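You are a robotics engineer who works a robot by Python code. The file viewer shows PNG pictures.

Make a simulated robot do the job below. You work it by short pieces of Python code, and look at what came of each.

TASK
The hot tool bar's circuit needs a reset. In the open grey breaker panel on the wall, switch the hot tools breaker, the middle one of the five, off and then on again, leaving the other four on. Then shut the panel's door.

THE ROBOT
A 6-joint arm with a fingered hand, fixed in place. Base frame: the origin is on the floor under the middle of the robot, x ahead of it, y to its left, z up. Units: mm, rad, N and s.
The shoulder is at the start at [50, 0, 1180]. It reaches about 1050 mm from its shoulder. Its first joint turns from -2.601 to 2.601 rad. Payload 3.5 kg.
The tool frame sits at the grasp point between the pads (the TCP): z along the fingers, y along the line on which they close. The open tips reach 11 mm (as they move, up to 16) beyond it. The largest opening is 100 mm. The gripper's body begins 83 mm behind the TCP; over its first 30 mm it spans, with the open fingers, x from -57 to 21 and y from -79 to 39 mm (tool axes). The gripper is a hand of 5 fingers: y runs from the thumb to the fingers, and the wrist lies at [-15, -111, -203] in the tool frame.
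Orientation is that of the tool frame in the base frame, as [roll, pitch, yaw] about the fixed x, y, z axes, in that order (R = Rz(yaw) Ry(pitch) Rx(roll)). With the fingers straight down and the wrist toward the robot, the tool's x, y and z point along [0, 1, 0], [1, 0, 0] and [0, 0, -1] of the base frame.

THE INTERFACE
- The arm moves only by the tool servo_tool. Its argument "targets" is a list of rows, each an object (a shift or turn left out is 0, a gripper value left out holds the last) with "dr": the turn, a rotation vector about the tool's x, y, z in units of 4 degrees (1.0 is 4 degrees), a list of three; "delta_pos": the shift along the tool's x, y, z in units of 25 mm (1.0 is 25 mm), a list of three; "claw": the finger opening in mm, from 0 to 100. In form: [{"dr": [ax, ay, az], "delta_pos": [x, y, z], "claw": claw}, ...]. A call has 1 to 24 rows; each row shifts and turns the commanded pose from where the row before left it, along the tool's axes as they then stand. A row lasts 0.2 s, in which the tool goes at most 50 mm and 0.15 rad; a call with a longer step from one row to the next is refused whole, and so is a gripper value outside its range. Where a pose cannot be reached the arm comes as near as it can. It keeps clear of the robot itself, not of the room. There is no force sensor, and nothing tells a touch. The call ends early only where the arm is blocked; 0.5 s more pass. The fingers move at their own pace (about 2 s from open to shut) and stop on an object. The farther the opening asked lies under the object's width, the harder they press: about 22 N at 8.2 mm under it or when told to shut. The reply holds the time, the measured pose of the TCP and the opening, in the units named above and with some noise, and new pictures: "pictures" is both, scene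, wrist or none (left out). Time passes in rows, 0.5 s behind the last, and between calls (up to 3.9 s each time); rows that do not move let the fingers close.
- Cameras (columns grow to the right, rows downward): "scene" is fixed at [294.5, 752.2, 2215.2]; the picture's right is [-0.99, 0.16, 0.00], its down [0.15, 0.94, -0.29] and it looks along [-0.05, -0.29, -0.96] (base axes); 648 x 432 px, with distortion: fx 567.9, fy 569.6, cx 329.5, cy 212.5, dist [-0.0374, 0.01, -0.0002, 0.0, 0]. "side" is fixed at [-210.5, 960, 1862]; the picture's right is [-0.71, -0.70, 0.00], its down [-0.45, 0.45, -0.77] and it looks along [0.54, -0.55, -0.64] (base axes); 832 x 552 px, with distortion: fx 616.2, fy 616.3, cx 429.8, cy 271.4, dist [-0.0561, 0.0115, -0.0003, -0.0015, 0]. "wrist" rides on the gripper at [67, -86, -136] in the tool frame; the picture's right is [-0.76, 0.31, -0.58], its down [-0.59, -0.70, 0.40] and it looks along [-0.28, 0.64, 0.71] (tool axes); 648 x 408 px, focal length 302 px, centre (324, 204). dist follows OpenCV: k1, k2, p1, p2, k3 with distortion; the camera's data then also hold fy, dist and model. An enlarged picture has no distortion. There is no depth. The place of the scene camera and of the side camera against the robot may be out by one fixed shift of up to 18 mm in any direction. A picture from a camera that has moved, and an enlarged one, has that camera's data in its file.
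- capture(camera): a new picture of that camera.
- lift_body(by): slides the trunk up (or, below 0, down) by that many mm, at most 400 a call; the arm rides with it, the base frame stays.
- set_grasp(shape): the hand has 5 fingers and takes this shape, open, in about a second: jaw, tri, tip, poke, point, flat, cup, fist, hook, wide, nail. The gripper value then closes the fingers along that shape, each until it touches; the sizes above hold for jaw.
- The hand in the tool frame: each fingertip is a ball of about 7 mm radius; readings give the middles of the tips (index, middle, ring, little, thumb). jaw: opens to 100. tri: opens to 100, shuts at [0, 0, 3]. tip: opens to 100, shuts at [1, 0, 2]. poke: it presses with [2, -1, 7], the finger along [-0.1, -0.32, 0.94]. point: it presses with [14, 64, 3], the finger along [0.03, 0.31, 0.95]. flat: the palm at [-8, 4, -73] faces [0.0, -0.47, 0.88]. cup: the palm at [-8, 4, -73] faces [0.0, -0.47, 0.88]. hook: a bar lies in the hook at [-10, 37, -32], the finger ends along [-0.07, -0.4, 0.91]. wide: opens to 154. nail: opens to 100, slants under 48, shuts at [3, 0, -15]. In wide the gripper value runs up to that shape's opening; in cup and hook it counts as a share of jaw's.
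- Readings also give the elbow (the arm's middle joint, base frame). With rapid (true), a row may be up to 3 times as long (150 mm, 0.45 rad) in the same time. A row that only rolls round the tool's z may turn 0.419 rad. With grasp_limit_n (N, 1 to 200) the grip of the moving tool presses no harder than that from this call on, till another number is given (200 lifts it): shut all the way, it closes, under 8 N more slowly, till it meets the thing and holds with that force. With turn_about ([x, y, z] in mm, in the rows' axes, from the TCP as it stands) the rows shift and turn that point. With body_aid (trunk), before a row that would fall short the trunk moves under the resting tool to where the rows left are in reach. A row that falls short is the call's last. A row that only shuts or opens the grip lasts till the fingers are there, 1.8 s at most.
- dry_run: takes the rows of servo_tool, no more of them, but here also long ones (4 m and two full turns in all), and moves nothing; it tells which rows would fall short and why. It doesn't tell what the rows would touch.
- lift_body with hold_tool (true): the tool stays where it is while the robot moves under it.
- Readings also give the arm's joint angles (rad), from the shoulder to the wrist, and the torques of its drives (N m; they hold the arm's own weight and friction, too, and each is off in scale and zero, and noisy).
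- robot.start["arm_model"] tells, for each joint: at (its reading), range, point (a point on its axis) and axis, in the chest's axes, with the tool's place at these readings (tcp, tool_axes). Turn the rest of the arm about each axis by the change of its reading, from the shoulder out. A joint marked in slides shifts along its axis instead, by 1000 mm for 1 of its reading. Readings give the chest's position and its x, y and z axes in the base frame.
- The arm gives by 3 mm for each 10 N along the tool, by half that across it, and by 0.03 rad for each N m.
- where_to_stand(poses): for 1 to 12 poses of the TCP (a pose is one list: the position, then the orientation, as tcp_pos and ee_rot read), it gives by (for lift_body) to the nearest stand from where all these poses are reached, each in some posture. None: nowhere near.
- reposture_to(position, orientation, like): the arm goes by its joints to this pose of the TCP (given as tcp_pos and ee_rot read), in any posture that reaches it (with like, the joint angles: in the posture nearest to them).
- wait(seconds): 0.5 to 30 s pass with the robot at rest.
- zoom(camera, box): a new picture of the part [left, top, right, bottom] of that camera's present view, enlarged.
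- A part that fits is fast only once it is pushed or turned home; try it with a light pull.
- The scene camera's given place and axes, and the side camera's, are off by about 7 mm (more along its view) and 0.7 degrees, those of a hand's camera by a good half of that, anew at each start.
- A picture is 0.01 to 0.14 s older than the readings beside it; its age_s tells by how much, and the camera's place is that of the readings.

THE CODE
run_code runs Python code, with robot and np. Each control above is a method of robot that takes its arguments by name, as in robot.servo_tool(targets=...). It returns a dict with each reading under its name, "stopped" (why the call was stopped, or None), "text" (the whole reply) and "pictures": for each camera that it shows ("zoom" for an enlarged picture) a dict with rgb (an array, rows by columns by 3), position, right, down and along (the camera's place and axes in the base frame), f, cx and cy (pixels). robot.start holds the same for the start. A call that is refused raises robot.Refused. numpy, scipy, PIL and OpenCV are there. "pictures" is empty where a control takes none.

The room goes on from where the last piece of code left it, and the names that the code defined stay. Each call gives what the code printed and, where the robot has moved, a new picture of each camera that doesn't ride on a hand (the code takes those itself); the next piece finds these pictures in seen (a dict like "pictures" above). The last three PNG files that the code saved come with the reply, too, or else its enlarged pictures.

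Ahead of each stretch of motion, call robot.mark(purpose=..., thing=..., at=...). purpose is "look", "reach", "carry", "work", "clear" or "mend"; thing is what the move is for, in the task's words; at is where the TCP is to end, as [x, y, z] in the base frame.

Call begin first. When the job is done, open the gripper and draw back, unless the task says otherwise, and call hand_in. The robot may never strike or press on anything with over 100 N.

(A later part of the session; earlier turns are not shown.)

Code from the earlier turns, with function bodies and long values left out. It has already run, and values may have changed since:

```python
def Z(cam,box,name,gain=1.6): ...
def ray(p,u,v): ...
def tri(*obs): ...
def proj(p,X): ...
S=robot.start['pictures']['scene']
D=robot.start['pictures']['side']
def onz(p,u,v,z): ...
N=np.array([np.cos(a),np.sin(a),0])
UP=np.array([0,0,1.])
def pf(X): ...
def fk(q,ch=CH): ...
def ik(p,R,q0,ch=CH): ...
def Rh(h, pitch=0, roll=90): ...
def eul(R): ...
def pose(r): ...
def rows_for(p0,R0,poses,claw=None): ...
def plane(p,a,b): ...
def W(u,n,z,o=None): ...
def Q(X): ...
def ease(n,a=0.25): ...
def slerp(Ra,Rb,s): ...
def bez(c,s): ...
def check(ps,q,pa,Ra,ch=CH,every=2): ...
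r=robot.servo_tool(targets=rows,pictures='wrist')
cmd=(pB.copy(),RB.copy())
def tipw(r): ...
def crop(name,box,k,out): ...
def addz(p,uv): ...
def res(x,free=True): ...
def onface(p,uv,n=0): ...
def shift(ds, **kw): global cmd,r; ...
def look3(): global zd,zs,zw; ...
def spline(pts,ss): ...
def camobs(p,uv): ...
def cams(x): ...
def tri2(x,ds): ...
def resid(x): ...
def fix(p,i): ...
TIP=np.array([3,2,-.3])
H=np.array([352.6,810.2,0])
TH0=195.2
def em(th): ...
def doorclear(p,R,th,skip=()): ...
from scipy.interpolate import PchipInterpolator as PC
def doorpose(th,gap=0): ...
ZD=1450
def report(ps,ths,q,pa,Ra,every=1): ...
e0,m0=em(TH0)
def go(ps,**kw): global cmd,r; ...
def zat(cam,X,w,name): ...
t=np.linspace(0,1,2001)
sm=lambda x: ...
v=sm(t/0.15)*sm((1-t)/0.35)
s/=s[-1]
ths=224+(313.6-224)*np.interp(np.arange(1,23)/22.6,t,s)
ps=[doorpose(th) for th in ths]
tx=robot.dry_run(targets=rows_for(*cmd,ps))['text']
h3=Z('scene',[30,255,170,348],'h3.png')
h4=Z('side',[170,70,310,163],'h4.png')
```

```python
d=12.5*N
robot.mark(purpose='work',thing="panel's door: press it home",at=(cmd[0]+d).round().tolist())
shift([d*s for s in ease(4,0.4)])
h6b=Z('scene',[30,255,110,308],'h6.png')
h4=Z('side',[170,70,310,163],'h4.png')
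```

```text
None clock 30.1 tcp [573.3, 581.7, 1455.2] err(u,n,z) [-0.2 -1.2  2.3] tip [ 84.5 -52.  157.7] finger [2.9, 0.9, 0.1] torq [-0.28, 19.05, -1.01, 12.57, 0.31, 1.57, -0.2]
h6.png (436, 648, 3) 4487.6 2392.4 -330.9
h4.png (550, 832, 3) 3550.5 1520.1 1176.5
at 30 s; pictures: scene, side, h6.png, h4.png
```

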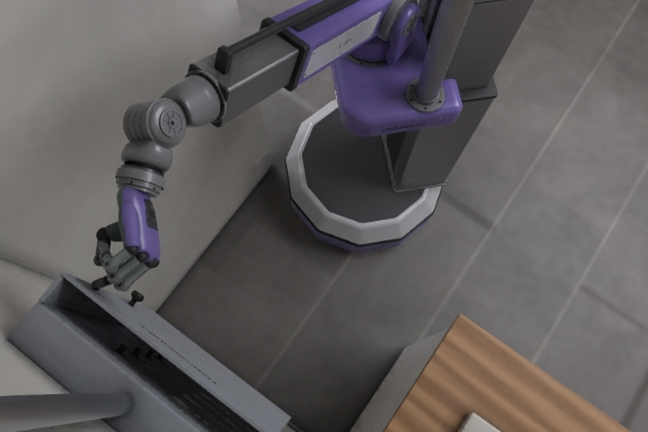

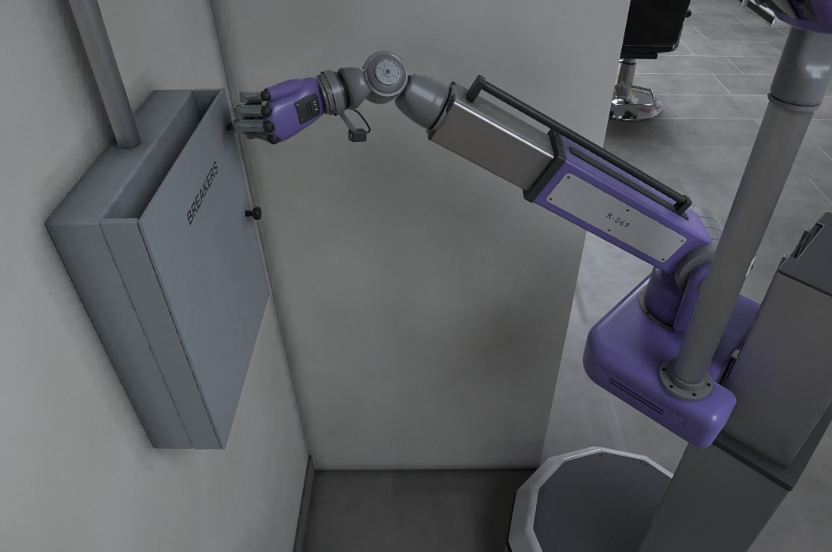

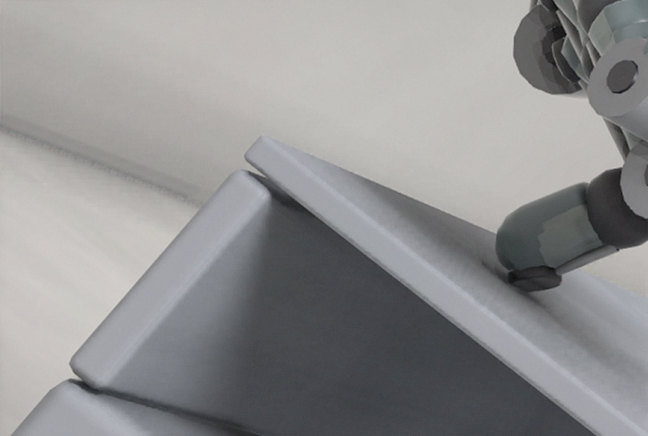

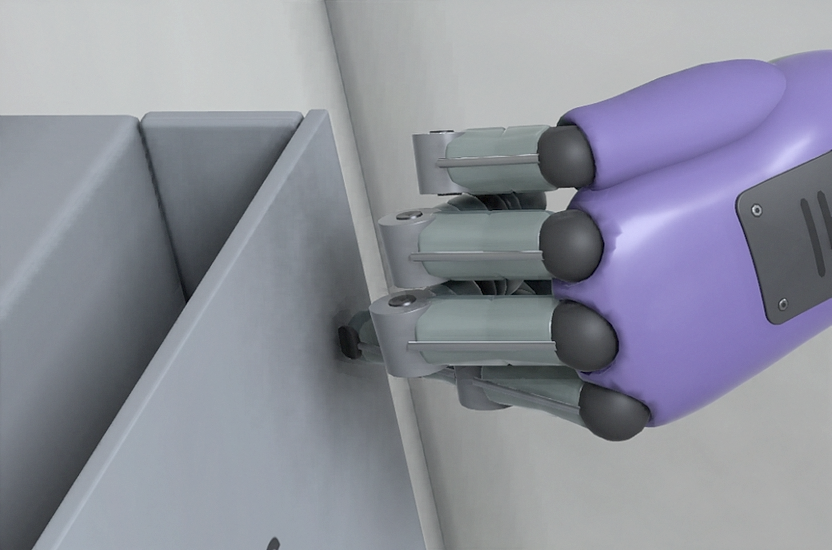

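```python
d=-125*N
ds=[d*s for s in ease(7,0.35)]
tx=robot.dry_run(targets=rows_for(*cmd,[(cmd[0]+x,cmd[1]) for x in ds]))['text'];print(tx.split('\n')[0]);assert tx.startswith('every row')
robot.mark(purpose='clear',thing="panel's door",at=(cmd[0]+d).round().tolist())
shift(ds)
r=robot.set_grasp(shape='jaw');print(r['text'])
h6c=Z('scene',[30,255,110,308],'h6.png')
print('door edge',Q(onz(fix(h6c,0),263,135,1500)))
h7=Z('scene',[100,325,190,385],'h7.png',gain=3.2)
```

```text
every row is in reach
None clock 32.0 tcp [486.1, 493.5, 1454.2] err(u,n,z) [-0.3 -0.3  1.3] tip [  83.3 -175.6  156.8] finger [2.7, 2.0, 0.3] torq [-0.19, 16.3, -0.89, 12.65, 0.57, 1.16, -0.13]
clock: 32.9
tcp_pos: [486.1, 493.7, 1454.1]
ee_rot: [-3.126, 1.435, -2.562]
finger_gap: 96.2
shape: jaw
fingertips: [[5.5, 54.5, -0.2], [-12.0, 50.0, 3.3], [-28.2, 49.3, 2.7], [-43.2, 44.1, -17.4], [-0.1, -55.7, 2.8]]
joint angles: [-0.726, 2.199, 0.0, 0.061, 0.66, -0.866, -2.012]
joint torques: [-0.53, 16.76, -0.96, 12.19, 0.59, 1.17, -0.11]
elbow: [316.5, 236.1, 1437.5]
trunk travel left (down, up): [-675.0, 35.0]
chest position: [-0.0, 2.4, 1180.5]
chest axes: [[1.0, 0.0, -0.0002], [0.0, 1.0, -0.0015], [0.0002, 0.0015, 1.0]]
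h6.png (436, 648, 3) 4487.6 2392.4 -330.9
door edge [109.9 -46.6 205.3]
h7.png (436, 648, 3) 4016.7 1638.3 -794.1
at 33 s; pictures: scene, side, h6.png, h7.png
```

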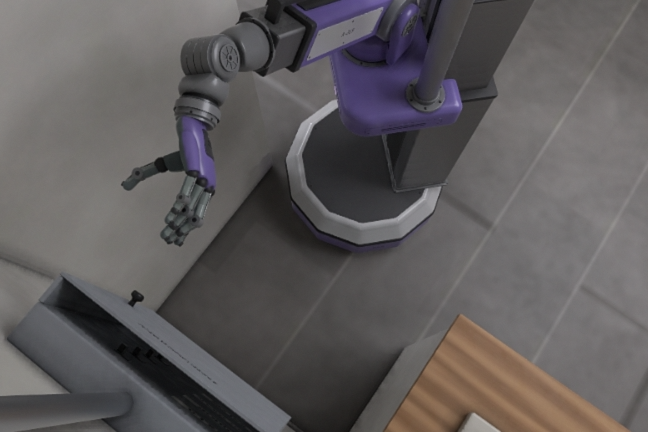

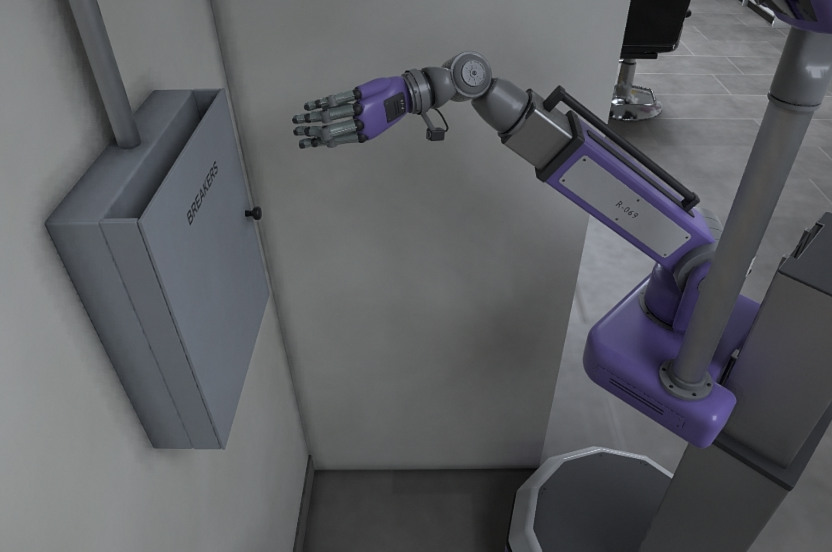

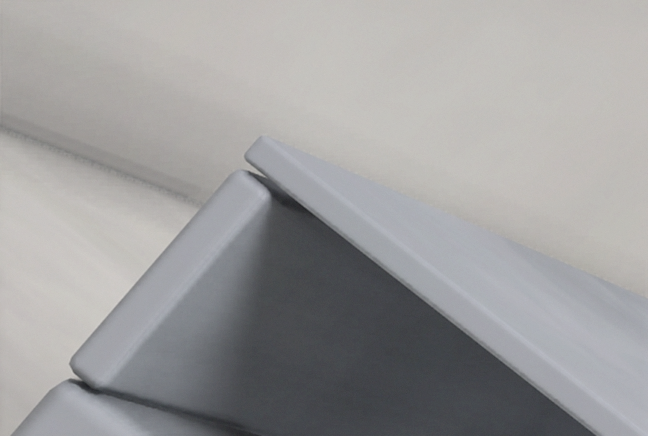

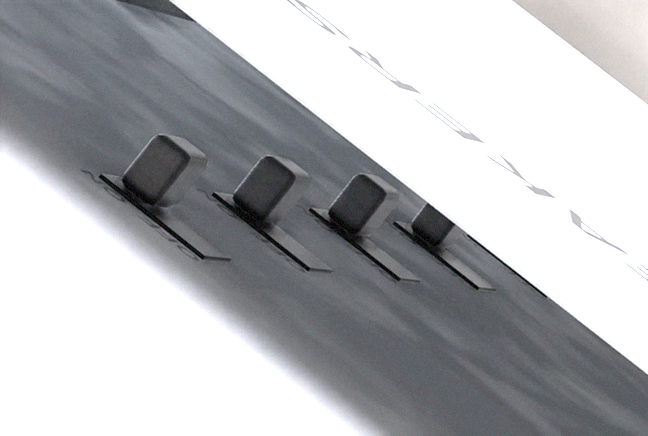

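Request:
hand_in()

```text
Handed in.
```

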